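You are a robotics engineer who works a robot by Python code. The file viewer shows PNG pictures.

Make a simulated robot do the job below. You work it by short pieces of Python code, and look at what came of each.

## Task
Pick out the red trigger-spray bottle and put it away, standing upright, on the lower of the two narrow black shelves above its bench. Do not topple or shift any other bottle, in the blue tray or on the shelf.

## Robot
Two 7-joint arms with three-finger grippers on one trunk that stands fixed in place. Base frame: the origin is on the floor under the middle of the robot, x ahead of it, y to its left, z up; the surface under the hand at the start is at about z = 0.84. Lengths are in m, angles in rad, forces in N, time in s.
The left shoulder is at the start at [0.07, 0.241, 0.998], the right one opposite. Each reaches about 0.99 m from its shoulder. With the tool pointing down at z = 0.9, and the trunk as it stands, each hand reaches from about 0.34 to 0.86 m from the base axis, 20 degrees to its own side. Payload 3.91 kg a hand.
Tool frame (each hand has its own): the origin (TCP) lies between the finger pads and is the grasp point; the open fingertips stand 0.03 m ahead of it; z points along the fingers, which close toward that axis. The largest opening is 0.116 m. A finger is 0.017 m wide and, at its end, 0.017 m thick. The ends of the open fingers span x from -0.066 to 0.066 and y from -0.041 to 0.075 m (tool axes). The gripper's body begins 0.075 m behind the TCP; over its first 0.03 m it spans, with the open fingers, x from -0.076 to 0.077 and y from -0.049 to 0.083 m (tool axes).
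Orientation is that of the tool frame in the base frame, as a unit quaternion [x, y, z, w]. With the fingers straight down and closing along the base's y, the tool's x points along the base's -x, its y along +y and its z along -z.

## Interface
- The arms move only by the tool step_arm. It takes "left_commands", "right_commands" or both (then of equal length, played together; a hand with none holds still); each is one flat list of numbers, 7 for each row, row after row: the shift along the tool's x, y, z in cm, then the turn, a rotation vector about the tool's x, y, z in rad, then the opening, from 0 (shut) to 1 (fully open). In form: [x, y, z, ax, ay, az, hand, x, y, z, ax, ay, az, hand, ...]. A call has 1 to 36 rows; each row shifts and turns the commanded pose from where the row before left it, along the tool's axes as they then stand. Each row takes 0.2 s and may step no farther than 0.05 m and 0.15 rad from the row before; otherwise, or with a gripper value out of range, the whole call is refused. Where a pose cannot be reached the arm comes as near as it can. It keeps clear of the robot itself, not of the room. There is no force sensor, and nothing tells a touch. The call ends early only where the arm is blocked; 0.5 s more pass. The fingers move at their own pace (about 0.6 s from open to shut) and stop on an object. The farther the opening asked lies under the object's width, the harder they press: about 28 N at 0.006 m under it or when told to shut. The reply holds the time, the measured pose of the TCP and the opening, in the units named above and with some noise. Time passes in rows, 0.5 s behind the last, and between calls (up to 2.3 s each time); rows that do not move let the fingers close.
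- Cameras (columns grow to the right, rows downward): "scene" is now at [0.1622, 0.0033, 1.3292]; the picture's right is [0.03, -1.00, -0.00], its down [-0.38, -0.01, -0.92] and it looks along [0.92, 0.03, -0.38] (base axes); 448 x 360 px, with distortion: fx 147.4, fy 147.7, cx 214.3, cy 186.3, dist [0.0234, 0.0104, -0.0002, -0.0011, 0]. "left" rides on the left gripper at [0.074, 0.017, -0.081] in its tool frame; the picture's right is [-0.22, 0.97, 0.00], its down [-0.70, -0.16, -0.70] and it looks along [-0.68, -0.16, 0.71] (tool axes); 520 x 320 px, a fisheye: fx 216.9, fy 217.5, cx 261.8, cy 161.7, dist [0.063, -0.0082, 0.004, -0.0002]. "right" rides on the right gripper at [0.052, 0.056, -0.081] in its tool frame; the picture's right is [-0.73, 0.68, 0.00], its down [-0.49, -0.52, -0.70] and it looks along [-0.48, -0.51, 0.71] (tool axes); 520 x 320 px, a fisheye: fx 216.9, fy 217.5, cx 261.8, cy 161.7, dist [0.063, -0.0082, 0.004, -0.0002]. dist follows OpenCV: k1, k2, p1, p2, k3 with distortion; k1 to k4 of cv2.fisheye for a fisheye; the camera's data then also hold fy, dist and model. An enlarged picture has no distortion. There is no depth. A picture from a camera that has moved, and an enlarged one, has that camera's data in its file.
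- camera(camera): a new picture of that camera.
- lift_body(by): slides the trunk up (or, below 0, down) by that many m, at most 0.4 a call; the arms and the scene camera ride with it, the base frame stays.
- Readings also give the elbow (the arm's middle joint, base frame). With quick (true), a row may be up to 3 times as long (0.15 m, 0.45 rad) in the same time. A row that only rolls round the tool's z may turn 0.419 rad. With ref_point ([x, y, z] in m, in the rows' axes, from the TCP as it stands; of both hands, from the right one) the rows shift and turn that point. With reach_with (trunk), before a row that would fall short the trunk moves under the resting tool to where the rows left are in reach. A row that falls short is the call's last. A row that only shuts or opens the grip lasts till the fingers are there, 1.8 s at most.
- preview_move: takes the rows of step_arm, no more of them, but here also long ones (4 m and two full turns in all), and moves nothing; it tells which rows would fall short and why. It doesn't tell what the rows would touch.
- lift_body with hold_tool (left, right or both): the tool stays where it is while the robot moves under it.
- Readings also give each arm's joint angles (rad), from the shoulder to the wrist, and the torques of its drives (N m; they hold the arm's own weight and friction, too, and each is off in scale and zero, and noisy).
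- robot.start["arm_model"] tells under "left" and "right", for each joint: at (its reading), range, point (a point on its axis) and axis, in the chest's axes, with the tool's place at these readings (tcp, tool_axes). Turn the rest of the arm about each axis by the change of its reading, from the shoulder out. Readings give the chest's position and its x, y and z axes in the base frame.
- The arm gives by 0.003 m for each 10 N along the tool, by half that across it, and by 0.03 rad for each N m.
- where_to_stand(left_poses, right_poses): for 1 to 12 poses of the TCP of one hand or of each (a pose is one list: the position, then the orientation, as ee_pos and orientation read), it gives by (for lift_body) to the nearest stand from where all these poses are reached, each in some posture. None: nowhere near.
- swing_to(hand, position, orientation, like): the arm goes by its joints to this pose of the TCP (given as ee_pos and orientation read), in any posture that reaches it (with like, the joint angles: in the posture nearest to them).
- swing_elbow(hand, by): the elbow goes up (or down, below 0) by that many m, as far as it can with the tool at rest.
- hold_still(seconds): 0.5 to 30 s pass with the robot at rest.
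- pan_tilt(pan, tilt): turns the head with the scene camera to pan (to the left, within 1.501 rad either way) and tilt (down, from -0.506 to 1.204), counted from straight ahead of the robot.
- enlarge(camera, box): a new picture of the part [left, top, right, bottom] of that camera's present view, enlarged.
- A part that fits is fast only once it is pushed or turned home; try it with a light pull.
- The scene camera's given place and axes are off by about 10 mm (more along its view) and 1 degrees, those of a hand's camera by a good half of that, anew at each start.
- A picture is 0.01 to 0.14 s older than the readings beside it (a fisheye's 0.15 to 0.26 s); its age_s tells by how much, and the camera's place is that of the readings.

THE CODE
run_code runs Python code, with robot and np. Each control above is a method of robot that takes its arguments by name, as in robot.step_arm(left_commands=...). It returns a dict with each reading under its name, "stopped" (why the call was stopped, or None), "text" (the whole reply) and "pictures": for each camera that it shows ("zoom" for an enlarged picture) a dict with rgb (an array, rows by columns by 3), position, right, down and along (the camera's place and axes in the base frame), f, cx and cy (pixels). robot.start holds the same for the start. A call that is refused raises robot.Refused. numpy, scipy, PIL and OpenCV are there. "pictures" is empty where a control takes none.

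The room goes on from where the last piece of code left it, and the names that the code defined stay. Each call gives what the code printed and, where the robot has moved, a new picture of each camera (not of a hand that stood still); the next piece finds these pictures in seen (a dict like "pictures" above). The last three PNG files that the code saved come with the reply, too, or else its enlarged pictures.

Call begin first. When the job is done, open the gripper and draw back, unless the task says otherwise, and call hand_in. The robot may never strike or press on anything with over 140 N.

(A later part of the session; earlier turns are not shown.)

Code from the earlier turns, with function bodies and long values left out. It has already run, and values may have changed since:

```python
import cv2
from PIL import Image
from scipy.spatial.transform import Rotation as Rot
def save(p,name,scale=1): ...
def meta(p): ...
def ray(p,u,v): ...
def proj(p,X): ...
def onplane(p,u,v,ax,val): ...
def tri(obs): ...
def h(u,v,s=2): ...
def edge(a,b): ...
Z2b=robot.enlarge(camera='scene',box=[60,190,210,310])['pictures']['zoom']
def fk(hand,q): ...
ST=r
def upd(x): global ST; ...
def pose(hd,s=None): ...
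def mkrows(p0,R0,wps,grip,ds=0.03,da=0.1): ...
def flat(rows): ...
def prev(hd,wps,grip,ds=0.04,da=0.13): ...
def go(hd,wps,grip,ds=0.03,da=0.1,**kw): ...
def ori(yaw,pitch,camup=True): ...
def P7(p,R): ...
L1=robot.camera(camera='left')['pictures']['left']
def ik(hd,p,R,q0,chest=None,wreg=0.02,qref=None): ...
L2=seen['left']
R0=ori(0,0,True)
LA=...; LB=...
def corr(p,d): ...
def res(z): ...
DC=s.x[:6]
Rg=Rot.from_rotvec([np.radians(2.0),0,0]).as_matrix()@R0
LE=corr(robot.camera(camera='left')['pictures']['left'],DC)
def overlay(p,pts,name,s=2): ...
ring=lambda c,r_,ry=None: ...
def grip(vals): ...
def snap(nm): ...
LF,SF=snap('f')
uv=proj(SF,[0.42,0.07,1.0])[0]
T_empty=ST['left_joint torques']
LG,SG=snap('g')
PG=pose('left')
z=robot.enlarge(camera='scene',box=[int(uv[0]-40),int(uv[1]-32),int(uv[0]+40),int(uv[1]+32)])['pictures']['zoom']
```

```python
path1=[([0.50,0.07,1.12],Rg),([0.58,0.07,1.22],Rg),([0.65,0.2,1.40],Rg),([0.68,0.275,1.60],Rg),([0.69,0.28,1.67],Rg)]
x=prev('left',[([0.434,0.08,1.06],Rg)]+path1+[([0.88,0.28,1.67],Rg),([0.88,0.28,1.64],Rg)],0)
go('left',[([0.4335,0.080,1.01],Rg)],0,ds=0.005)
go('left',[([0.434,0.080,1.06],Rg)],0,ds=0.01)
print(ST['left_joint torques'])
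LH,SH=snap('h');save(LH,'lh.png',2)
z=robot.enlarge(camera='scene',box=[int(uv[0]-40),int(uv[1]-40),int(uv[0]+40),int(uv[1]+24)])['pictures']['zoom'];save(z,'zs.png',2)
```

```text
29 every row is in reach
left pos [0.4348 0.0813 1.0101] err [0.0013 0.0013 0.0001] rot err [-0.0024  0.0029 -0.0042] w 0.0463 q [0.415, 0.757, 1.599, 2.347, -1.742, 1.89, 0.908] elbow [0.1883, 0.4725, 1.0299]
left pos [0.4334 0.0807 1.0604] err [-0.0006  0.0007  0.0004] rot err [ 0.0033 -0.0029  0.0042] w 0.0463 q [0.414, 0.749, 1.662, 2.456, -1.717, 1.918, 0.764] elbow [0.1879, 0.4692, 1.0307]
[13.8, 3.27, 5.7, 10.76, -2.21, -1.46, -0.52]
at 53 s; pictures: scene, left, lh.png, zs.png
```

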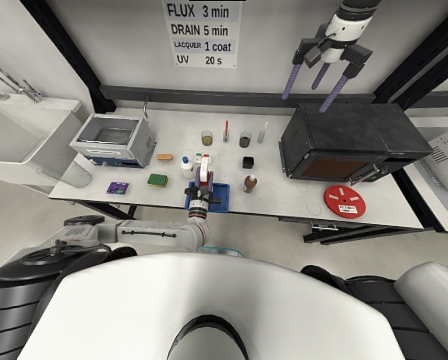

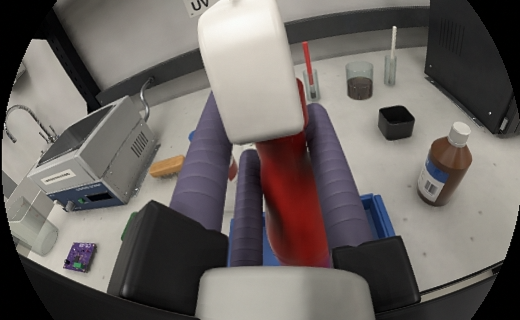

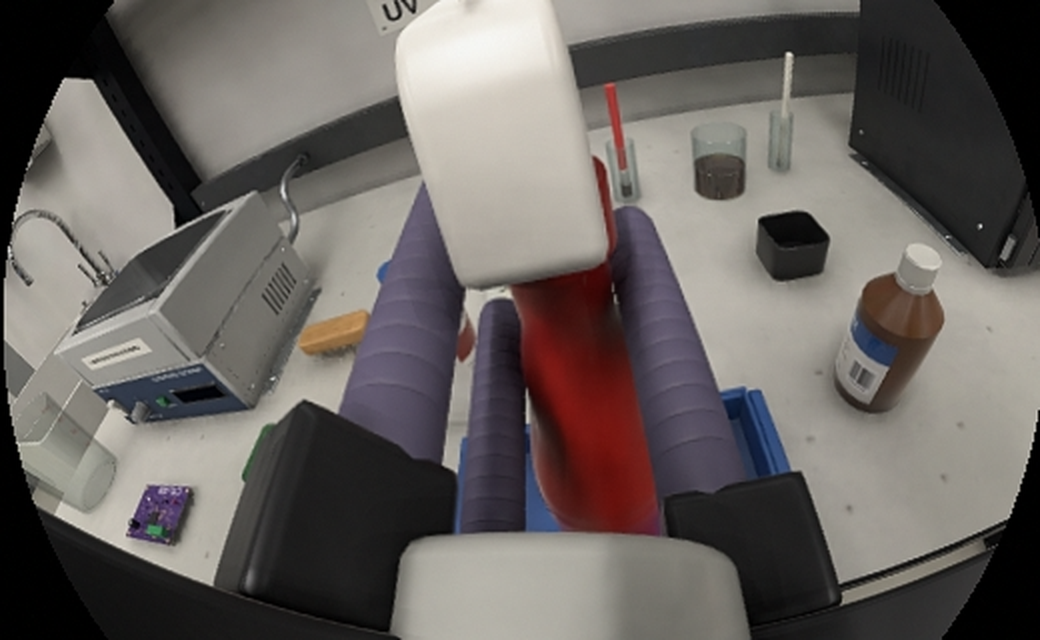

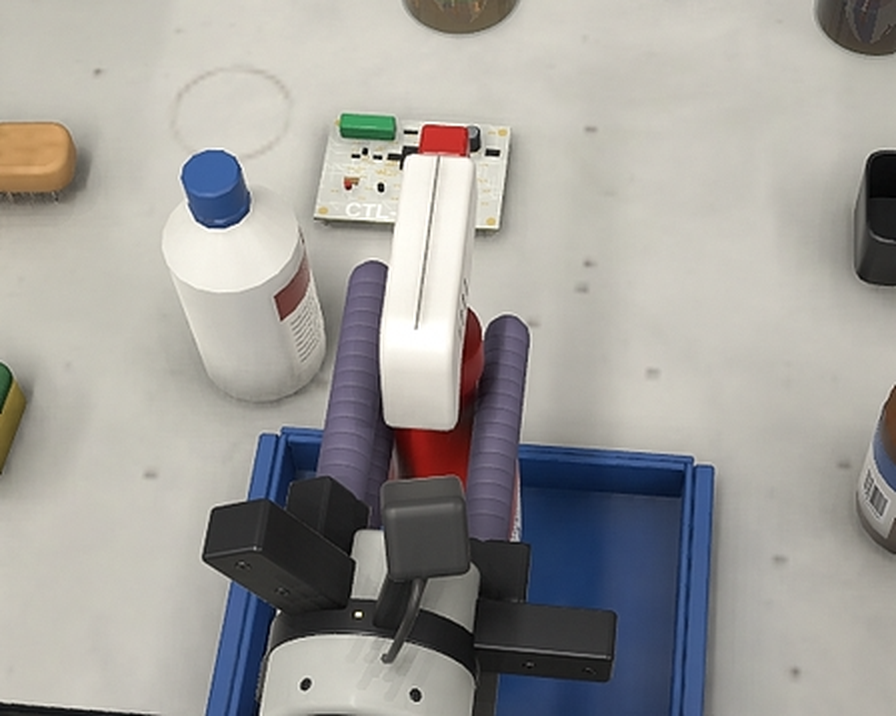

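```python
x=go('left',path1[:2],0,ds=0.015)
if not x['stopped']:
    upd(robot.pan_tilt(pan=0.35,tilt=0.15))
    x=go('left',path1[2:],0,ds=0.02)
upd(robot.hold_still(seconds=0.5))
print(ST['left_joint torques'],ST['chest position'])
LI,SI=snap('i');save(LI,'li.png',2)
uv=proj(SI,[0.75,0.28,1.63])[0]
ZI=robot.enlarge(camera='scene',box=[int(uv[0]-70),int(uv[1]-56),int(uv[0]+70),int(uv[1]+56)])['pictures']['zoom'];save(ZI,'zs.png',2)
```

```text
left pos [0.5815 0.0669 1.2187] err [ 0.0015 -0.0031 -0.0013] rot err [ 0.0047  0.     -0.0028] w 0.0463 q [0.829, 0.634, 1.997, 2.393, -1.047, 1.868, 0.571] elbow [0.3109, 0.4373, 1.0947]
left pos [0.6881 0.2828 1.6689] err [-0.0019  0.0028 -0.0011] rot err [-0.0024 -0.      0.0014] w 0.0463 q [1.89, 0.895, 2.154, 1.747, 0.367, 1.459, 0.312] elbow [0.3047, 0.5114, 1.3956]
[26.47, -2.7, 10.7, -3.15, -1.38, -1.84, -0.53] [0.0063, 0.001, 1.2987]
at 65 s; pictures: scene, left, li.png, zs.png
```

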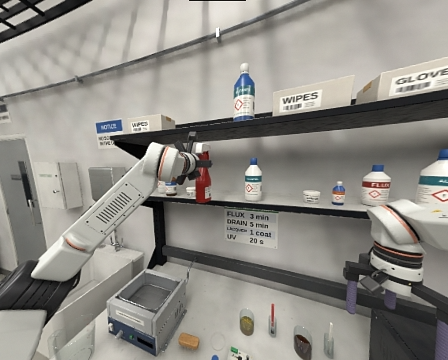

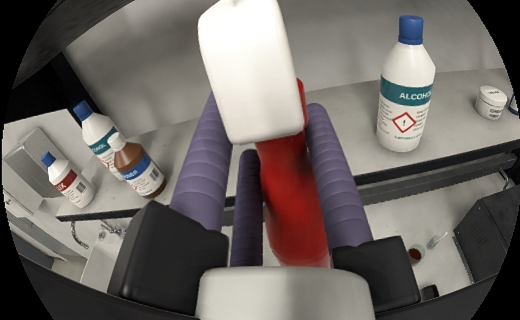

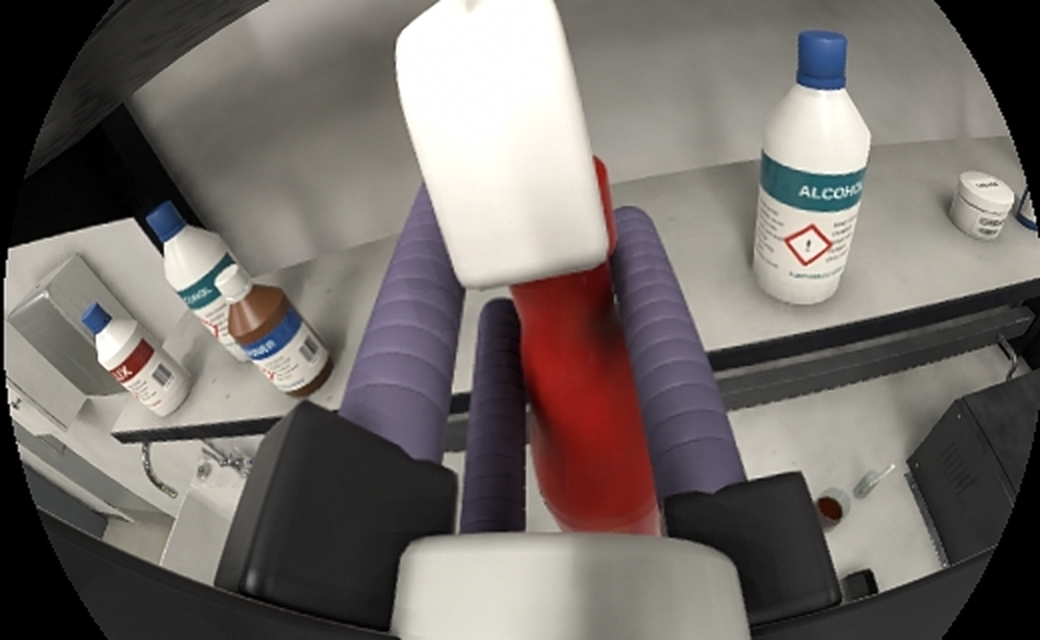

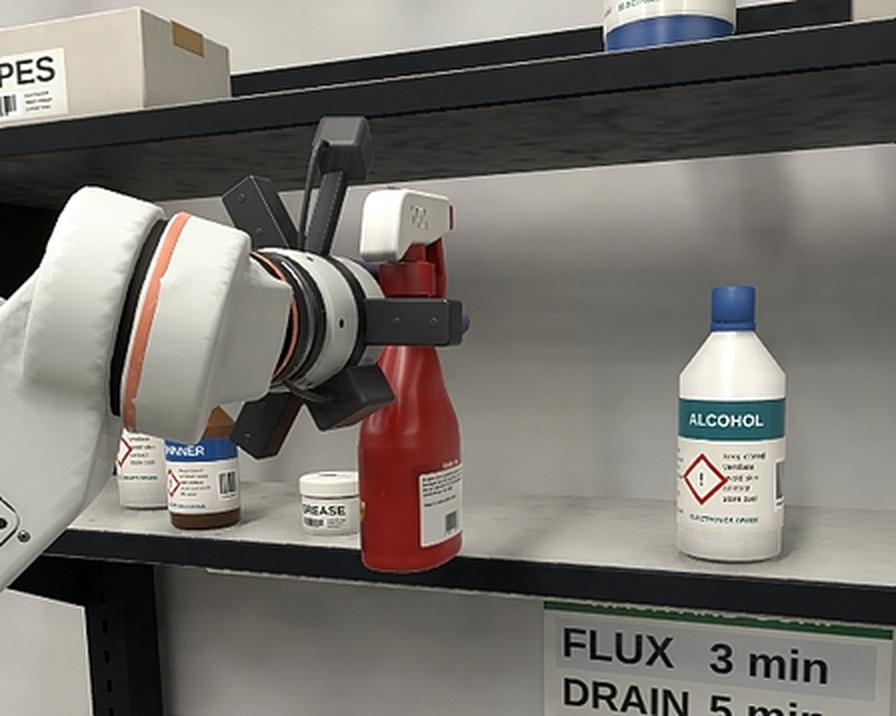

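```python
for xx in [0.575,0.59,0.605]: print('cam top',onplane(ZI,*h(343,117),0,xx))
print('base',onplane(ZI,*h(400,572),0,0.655),'top',onplane(ZI,*h(400,191),0,0.67))
print('shelf top edge',onplane(ZI,*h(480,566),0,0.797),'upper bottom edge',onplane(ZI,*h(450,99),0,0.803))
print('TCP px',(proj(ZI,pose('left')[0])+.5)*2)
print('edge (hand cam)',edge((corr(LA,DC),*h(600,233)),(corr(LB,DC),*h(600,401))))
print('alcohol',onplane(LI,*h(795,280),2,1.497),'jar',onplane(corr(LB,DC),*h(415,372),2,1.497))
```

```text
cam top [0.575  0.2607 1.7514]
cam top [0.59   0.2687 1.7549]
cam top [0.605  0.2767 1.7583]
base [0.655  0.2721 1.5093] top [0.67   0.2757 1.73  ]
shelf top edge [0.797  0.2739 1.4778] upper bottom edge [0.803  0.2981 1.8095]
TCP px [[403.8686 300.69  ]]
edge (hand cam) (array([0.7942, 0.2507, 1.4992]), array([0.7942, 0.2664, 1.4992]))
alcohol [0.8504 0.0992 1.497 ] jar [0.8504 0.4239 1.497 ]
at 65 s; pictures: none, as the robot has not moved
```

```python
Rp=PG[1]
x=go('left',[([0.76,0.277,1.664],Rg),([0.885,0.275,1.664],Rg)],0,ds=0.012)
upd(robot.hold_still(seconds=0.5))
print(ST['left_joint torques'],ST['chest position'])
LJ,SJ=snap('j')
uv=proj(SJ,[0.885,0.265,1.63])[0]
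BX=[int(uv[0]-55),int(uv[1]-44),int(uv[0]+55),int(uv[1]+44)]
ZJ=robot.enlarge(camera='scene',box=BX)['pictures']['zoom'];save(ZJ,'zs.png',2)
uv=proj(SJ,[0.885,0.265,1.51])[0]
BB=[int(uv[0]-25),int(uv[1]-20),int(uv[0]+25),int(uv[1]+20)]
z=robot.enlarge(camera='scene',box=BB)['pictures']['zoom'];save(z,'zb.png',2)
```

```text
left pos [0.8847 0.2756 1.6626] err [-0.0003  0.0006 -0.0014] rot err [-0.0038 -0.      0.0028] w 0.0463 q [1.855, 0.518, 2.14, 1.054, 0.4, 1.038, 0.223] elbow [0.3871, 0.3985, 1.4092]
[36.21, -0.31, 9.43, 2.66, -0.77, -1.89, -0.52] [0.0075, -0.0001, 1.2979]
at 70 s; pictures: scene, left, zs.png, zb.png
```

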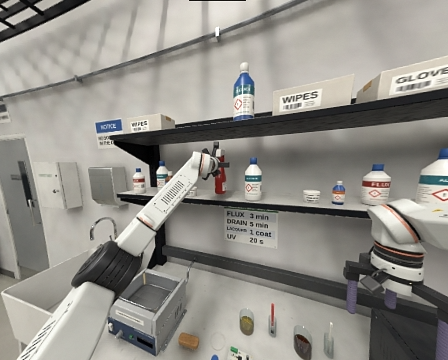

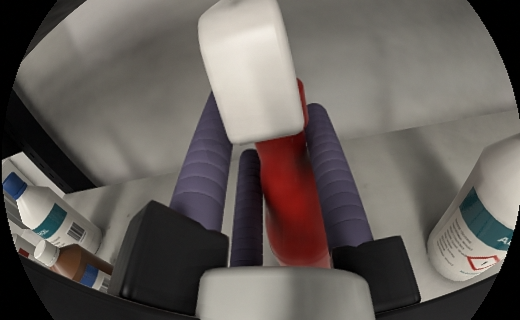

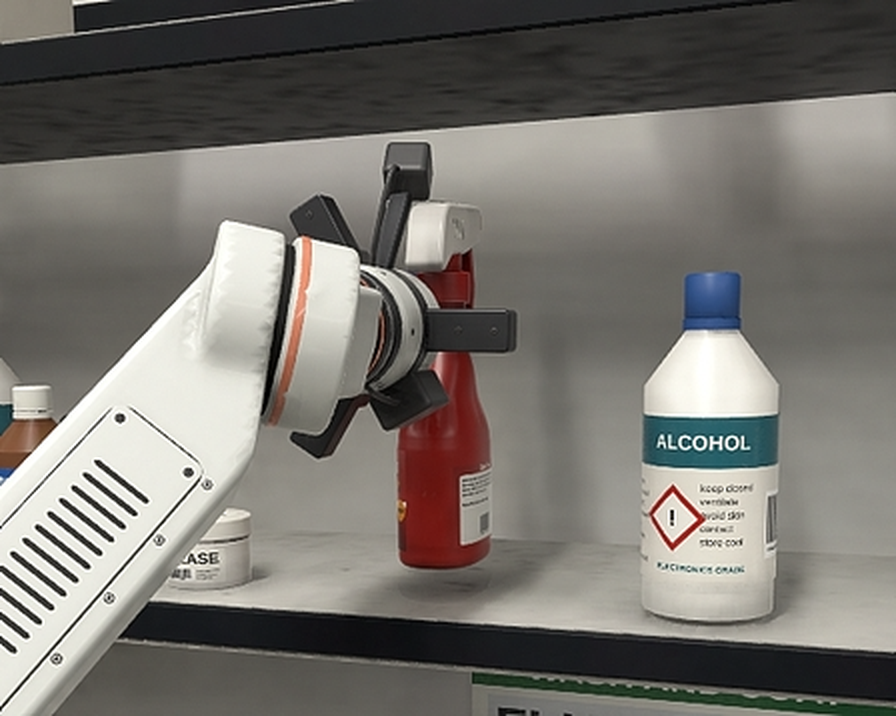

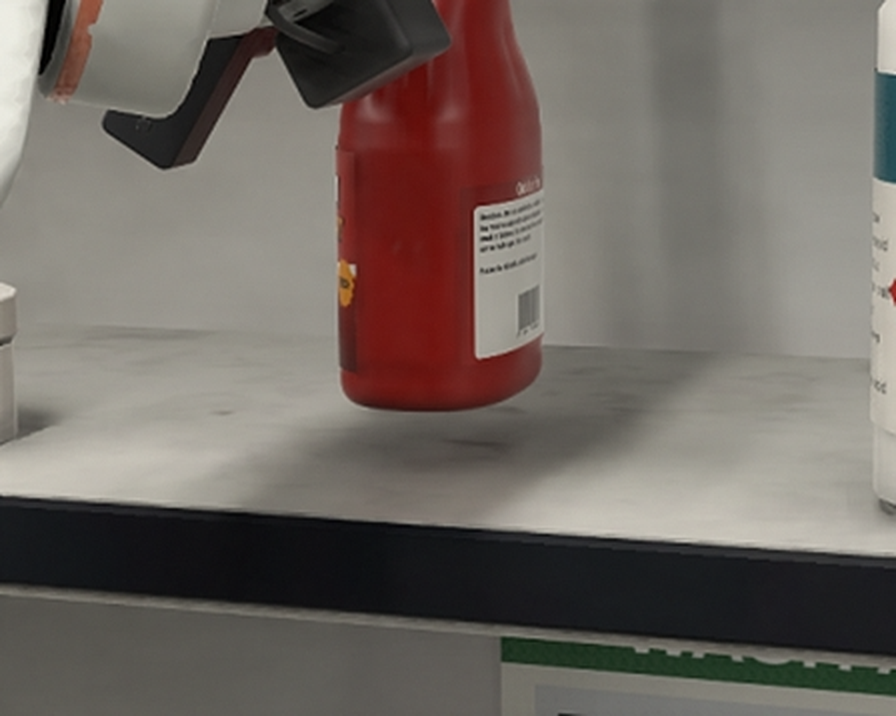

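```python
def rel(d,g,n=1):
    R=pose('left')[1];v=R.T@np.array(d,float)*100/n
    return upd(robot.step_arm(left_commands=flat([[*v,0,0,0,g]]*n)))
def base_row():
    z=robot.enlarge(camera='scene',box=BB)['pictures']['zoom'];a=z['rgb'].astype(int)
    m=(a[...,0]>1.8*a[...,1])&(a[...,0]>35);rows=np.where(m[:,190:240].sum(1)>15)[0]
    return z,rows.max()
base=ST['left_joint torques'][5];tot=0
print('start',base_row()[1])
for d in [0.008,0.003]+[0.002]*9:
    x=rel([0,0,-d],0,2 if d>0.004 else 1);tot+=d
    z,br=base_row()
    print(round(tot,3),x['left_ee_pos'],x['left_joint torques'],x['left_width'],br,x['stopped'])
    if x['left_joint torques'][5]>base+0.55 or x['stopped']: break
save(z,'zb.png',2)
z=robot.enlarge(camera='scene',box=BX)['pictures']['zoom'];save(z,'zs.png',2)
```

```text
start 204
0.008 [0.8852, 0.2745, 1.6557] [37.14, -0.19, 9.17, 2.93, -0.74, -1.9, -0.47] 0.0463 216 None
0.011 [0.8868, 0.2765, 1.652] [36.79, -0.96, 9.54, 2.58, -0.68, -1.92, -0.55] 0.0463 222 None
0.013 [0.8862, 0.2766, 1.6508] [36.25, -0.05, 9.68, 2.66, -0.75, -1.91, -0.54] 0.0463 226 None
0.015 [0.8866, 0.2768, 1.6497] [35.69, -0.84, 9.77, 2.65, -0.8, -2.05, -0.54] 0.0463 228 None
0.017 [0.8858, 0.2744, 1.6462] [35.98, -0.18, 9.75, 2.57, -0.78, -1.99, -0.56] 0.0463 233 None
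0.019 [0.884, 0.2751, 1.6471] [33.82, -0.59, 8.97, 1.93, -0.46, -1.42, -0.54] 0.0463 232 None
0.021 [0.8837, 0.2752, 1.6471] [29.5, -0.33, 6.91, 2.21, -0.04, -0.47, -0.6] 0.0463 233 None
at 74 s; pictures: scene, left, zb.png, zs.png
```

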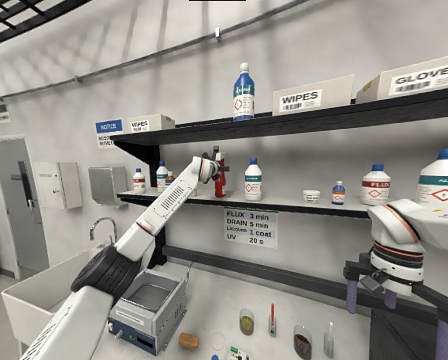

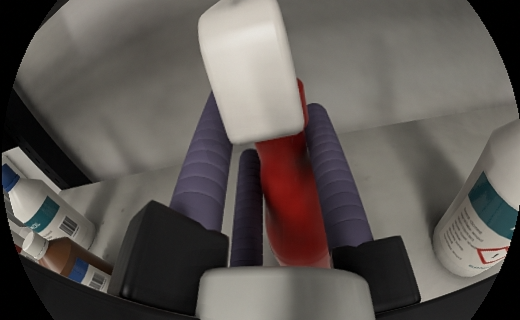

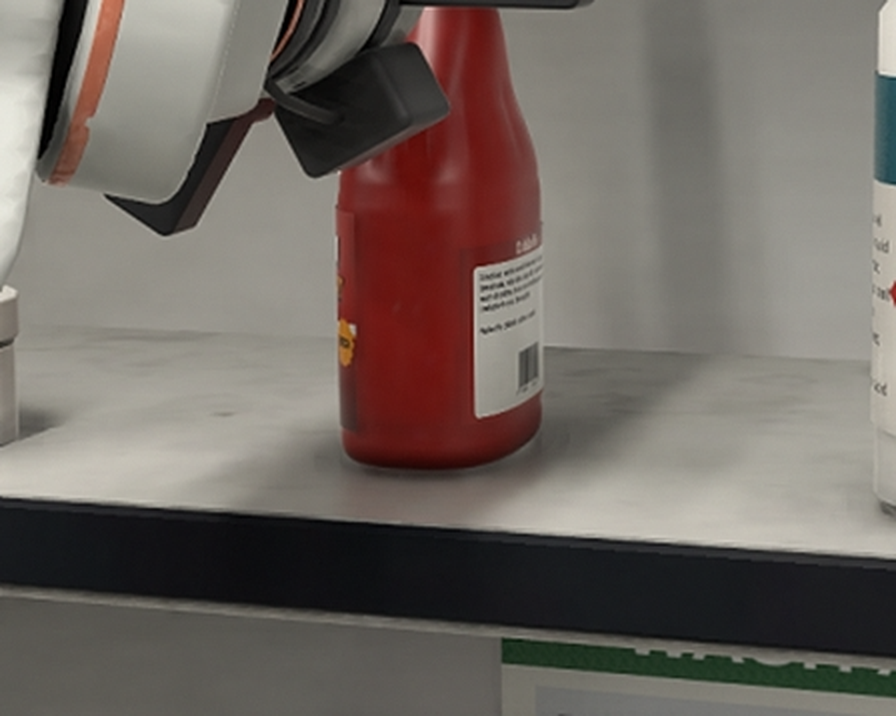

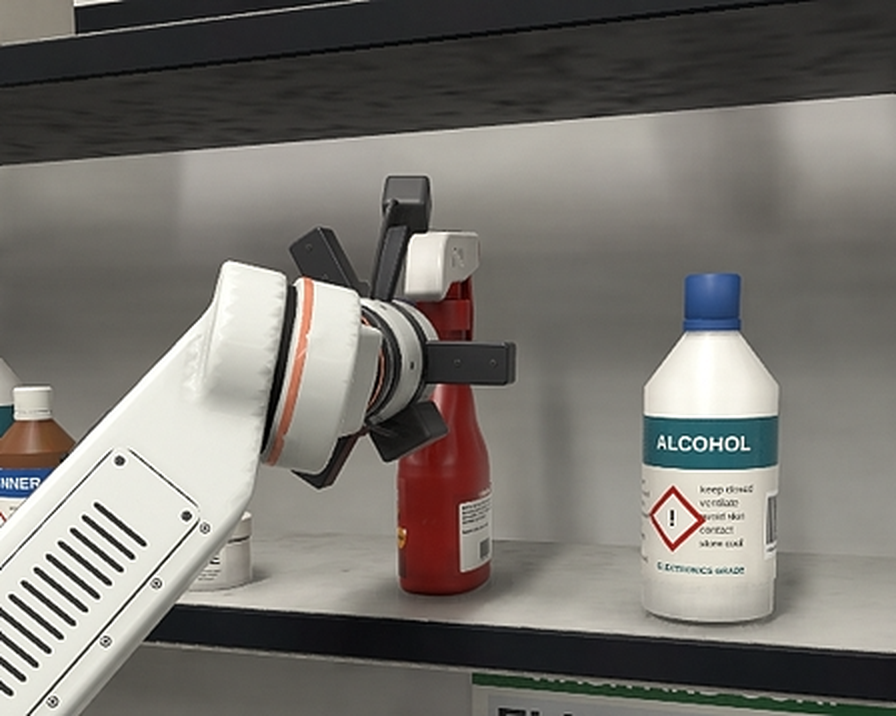

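```python
rel([0,0,0.001],0)
grip([0.3,0.36,0.39,0.42,0.45,0.48,0.52,0.6,0.7,0.85,1,1])
rel([0,0.005,0],1)
print(ST['left_joint torques'],ST['left_ee_pos'])
z=robot.enlarge(camera='scene',box=BX)['pictures']['zoom'];save(z,'zs.png',2)
```

```text
w 0.1159 [0.8858, 0.276, 1.6436] [0.709, -0.012, 0.705, -0.014] None
[31.59, 0.23, 7.6, 1.83, -0.36, -0.96, -0.56] [0.8854, 0.279, 1.6436]
at 79 s; pictures: scene, left, zs.png
```

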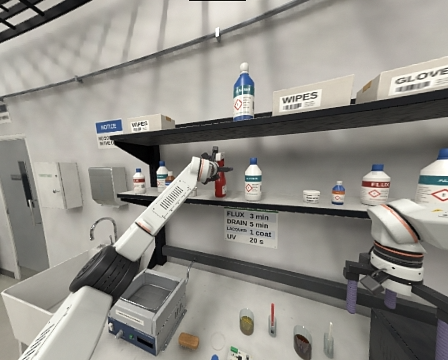

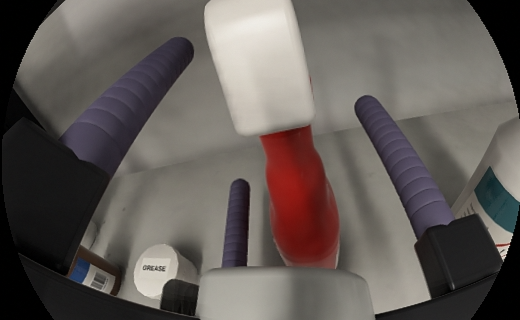

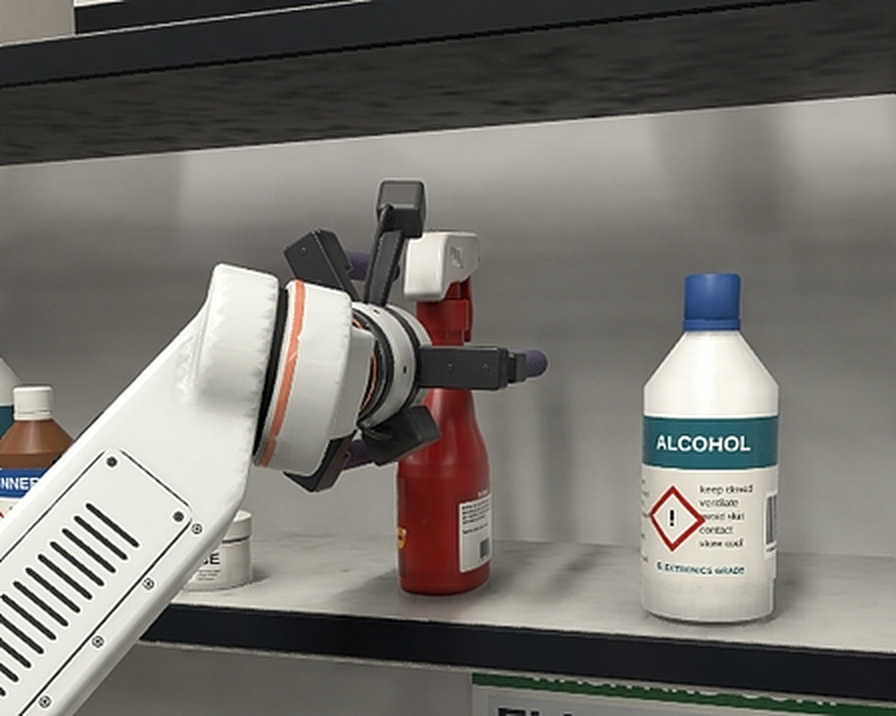

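```python
x=go('left',[([0.80,0.281,1.648],Rg),([0.68,0.281,1.648],Rg)],1,ds=0.012)
upd(robot.hold_still(seconds=0.5))
LK,SK=snap('k');save(LK,'lk.png',2)
x=go('left',[([0.63,0.30,1.42],R0)],1,ds=0.025)
upd(robot.pan_tilt(pan=0.1,tilt=1.0))
Sb=robot.camera(camera='scene')['pictures']['scene']
uv=proj(Sb,[0.55,0.07,0.86])[0]
z=robot.enlarge(camera='scene',box=[int(uv[0]-100),int(uv[1]-80),int(uv[0]+100),int(uv[1]+80)])['pictures']['zoom'];save(z,'zbench.png',2)
upd(robot.pan_tilt(pan=0.0,tilt=-0.2))
upd(robot.hold_still(seconds=2))
ZF=robot.enlarge(camera='scene',box=[60,190,210,310])['pictures']['zoom']
Image.fromarray(np.concatenate([Z2b['rgb'],ZF['rgb']],1)).resize((1344,537),Image.LANCZOS).save('cmp.png')
```

```text
left pos [0.6795 0.281  1.6481] err [-0.0005  0.      0.0001] rot err [ 0.0047 -0.0029  0.0056] w 0.1159 q [1.845, 0.934, 2.171, 1.822, 0.344, 1.463, 0.337] elbow [0.2977, 0.5224, 1.3827]
left pos [0.6307 0.3027 1.4185] err [ 0.0007  0.0027 -0.0015] rot err [-0.0014  0.0028 -0.0014] w 0.1159 q [1.48, 1.367, 2.044, 2.335, 0.106, 1.206, 0.904] elbow [0.1729, 0.5981, 1.3042]
at 93 s; pictures: scene, left, lk.png, zbench.png, cmp.png
```

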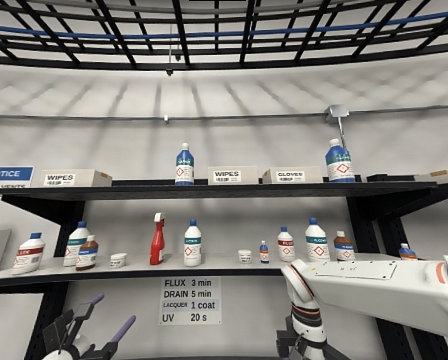

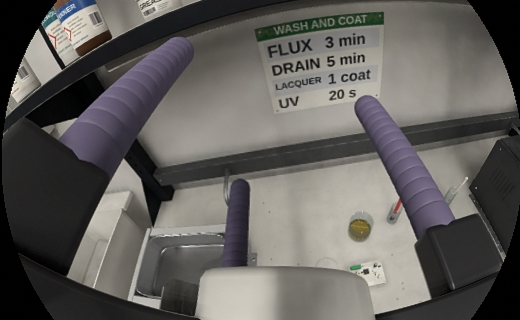

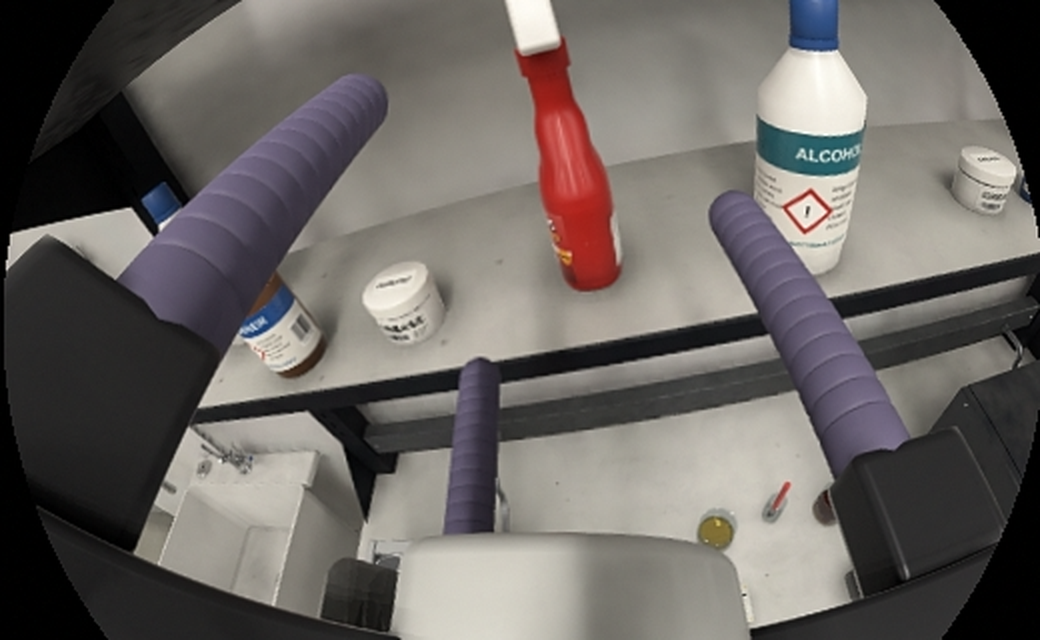

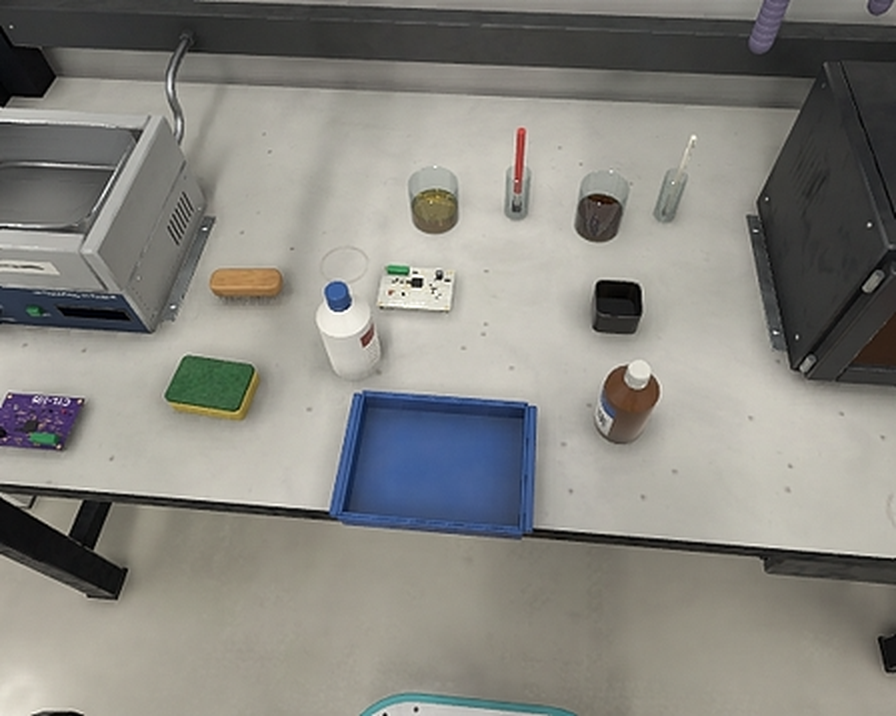

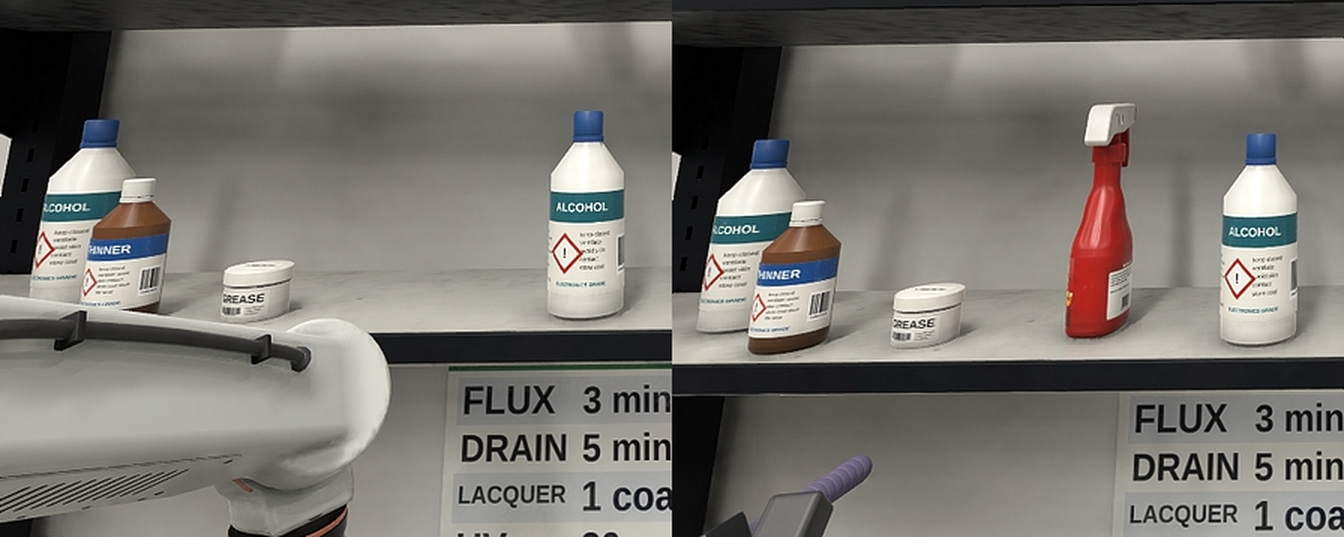

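Request:
hand_in()

```text
Handed in.
```

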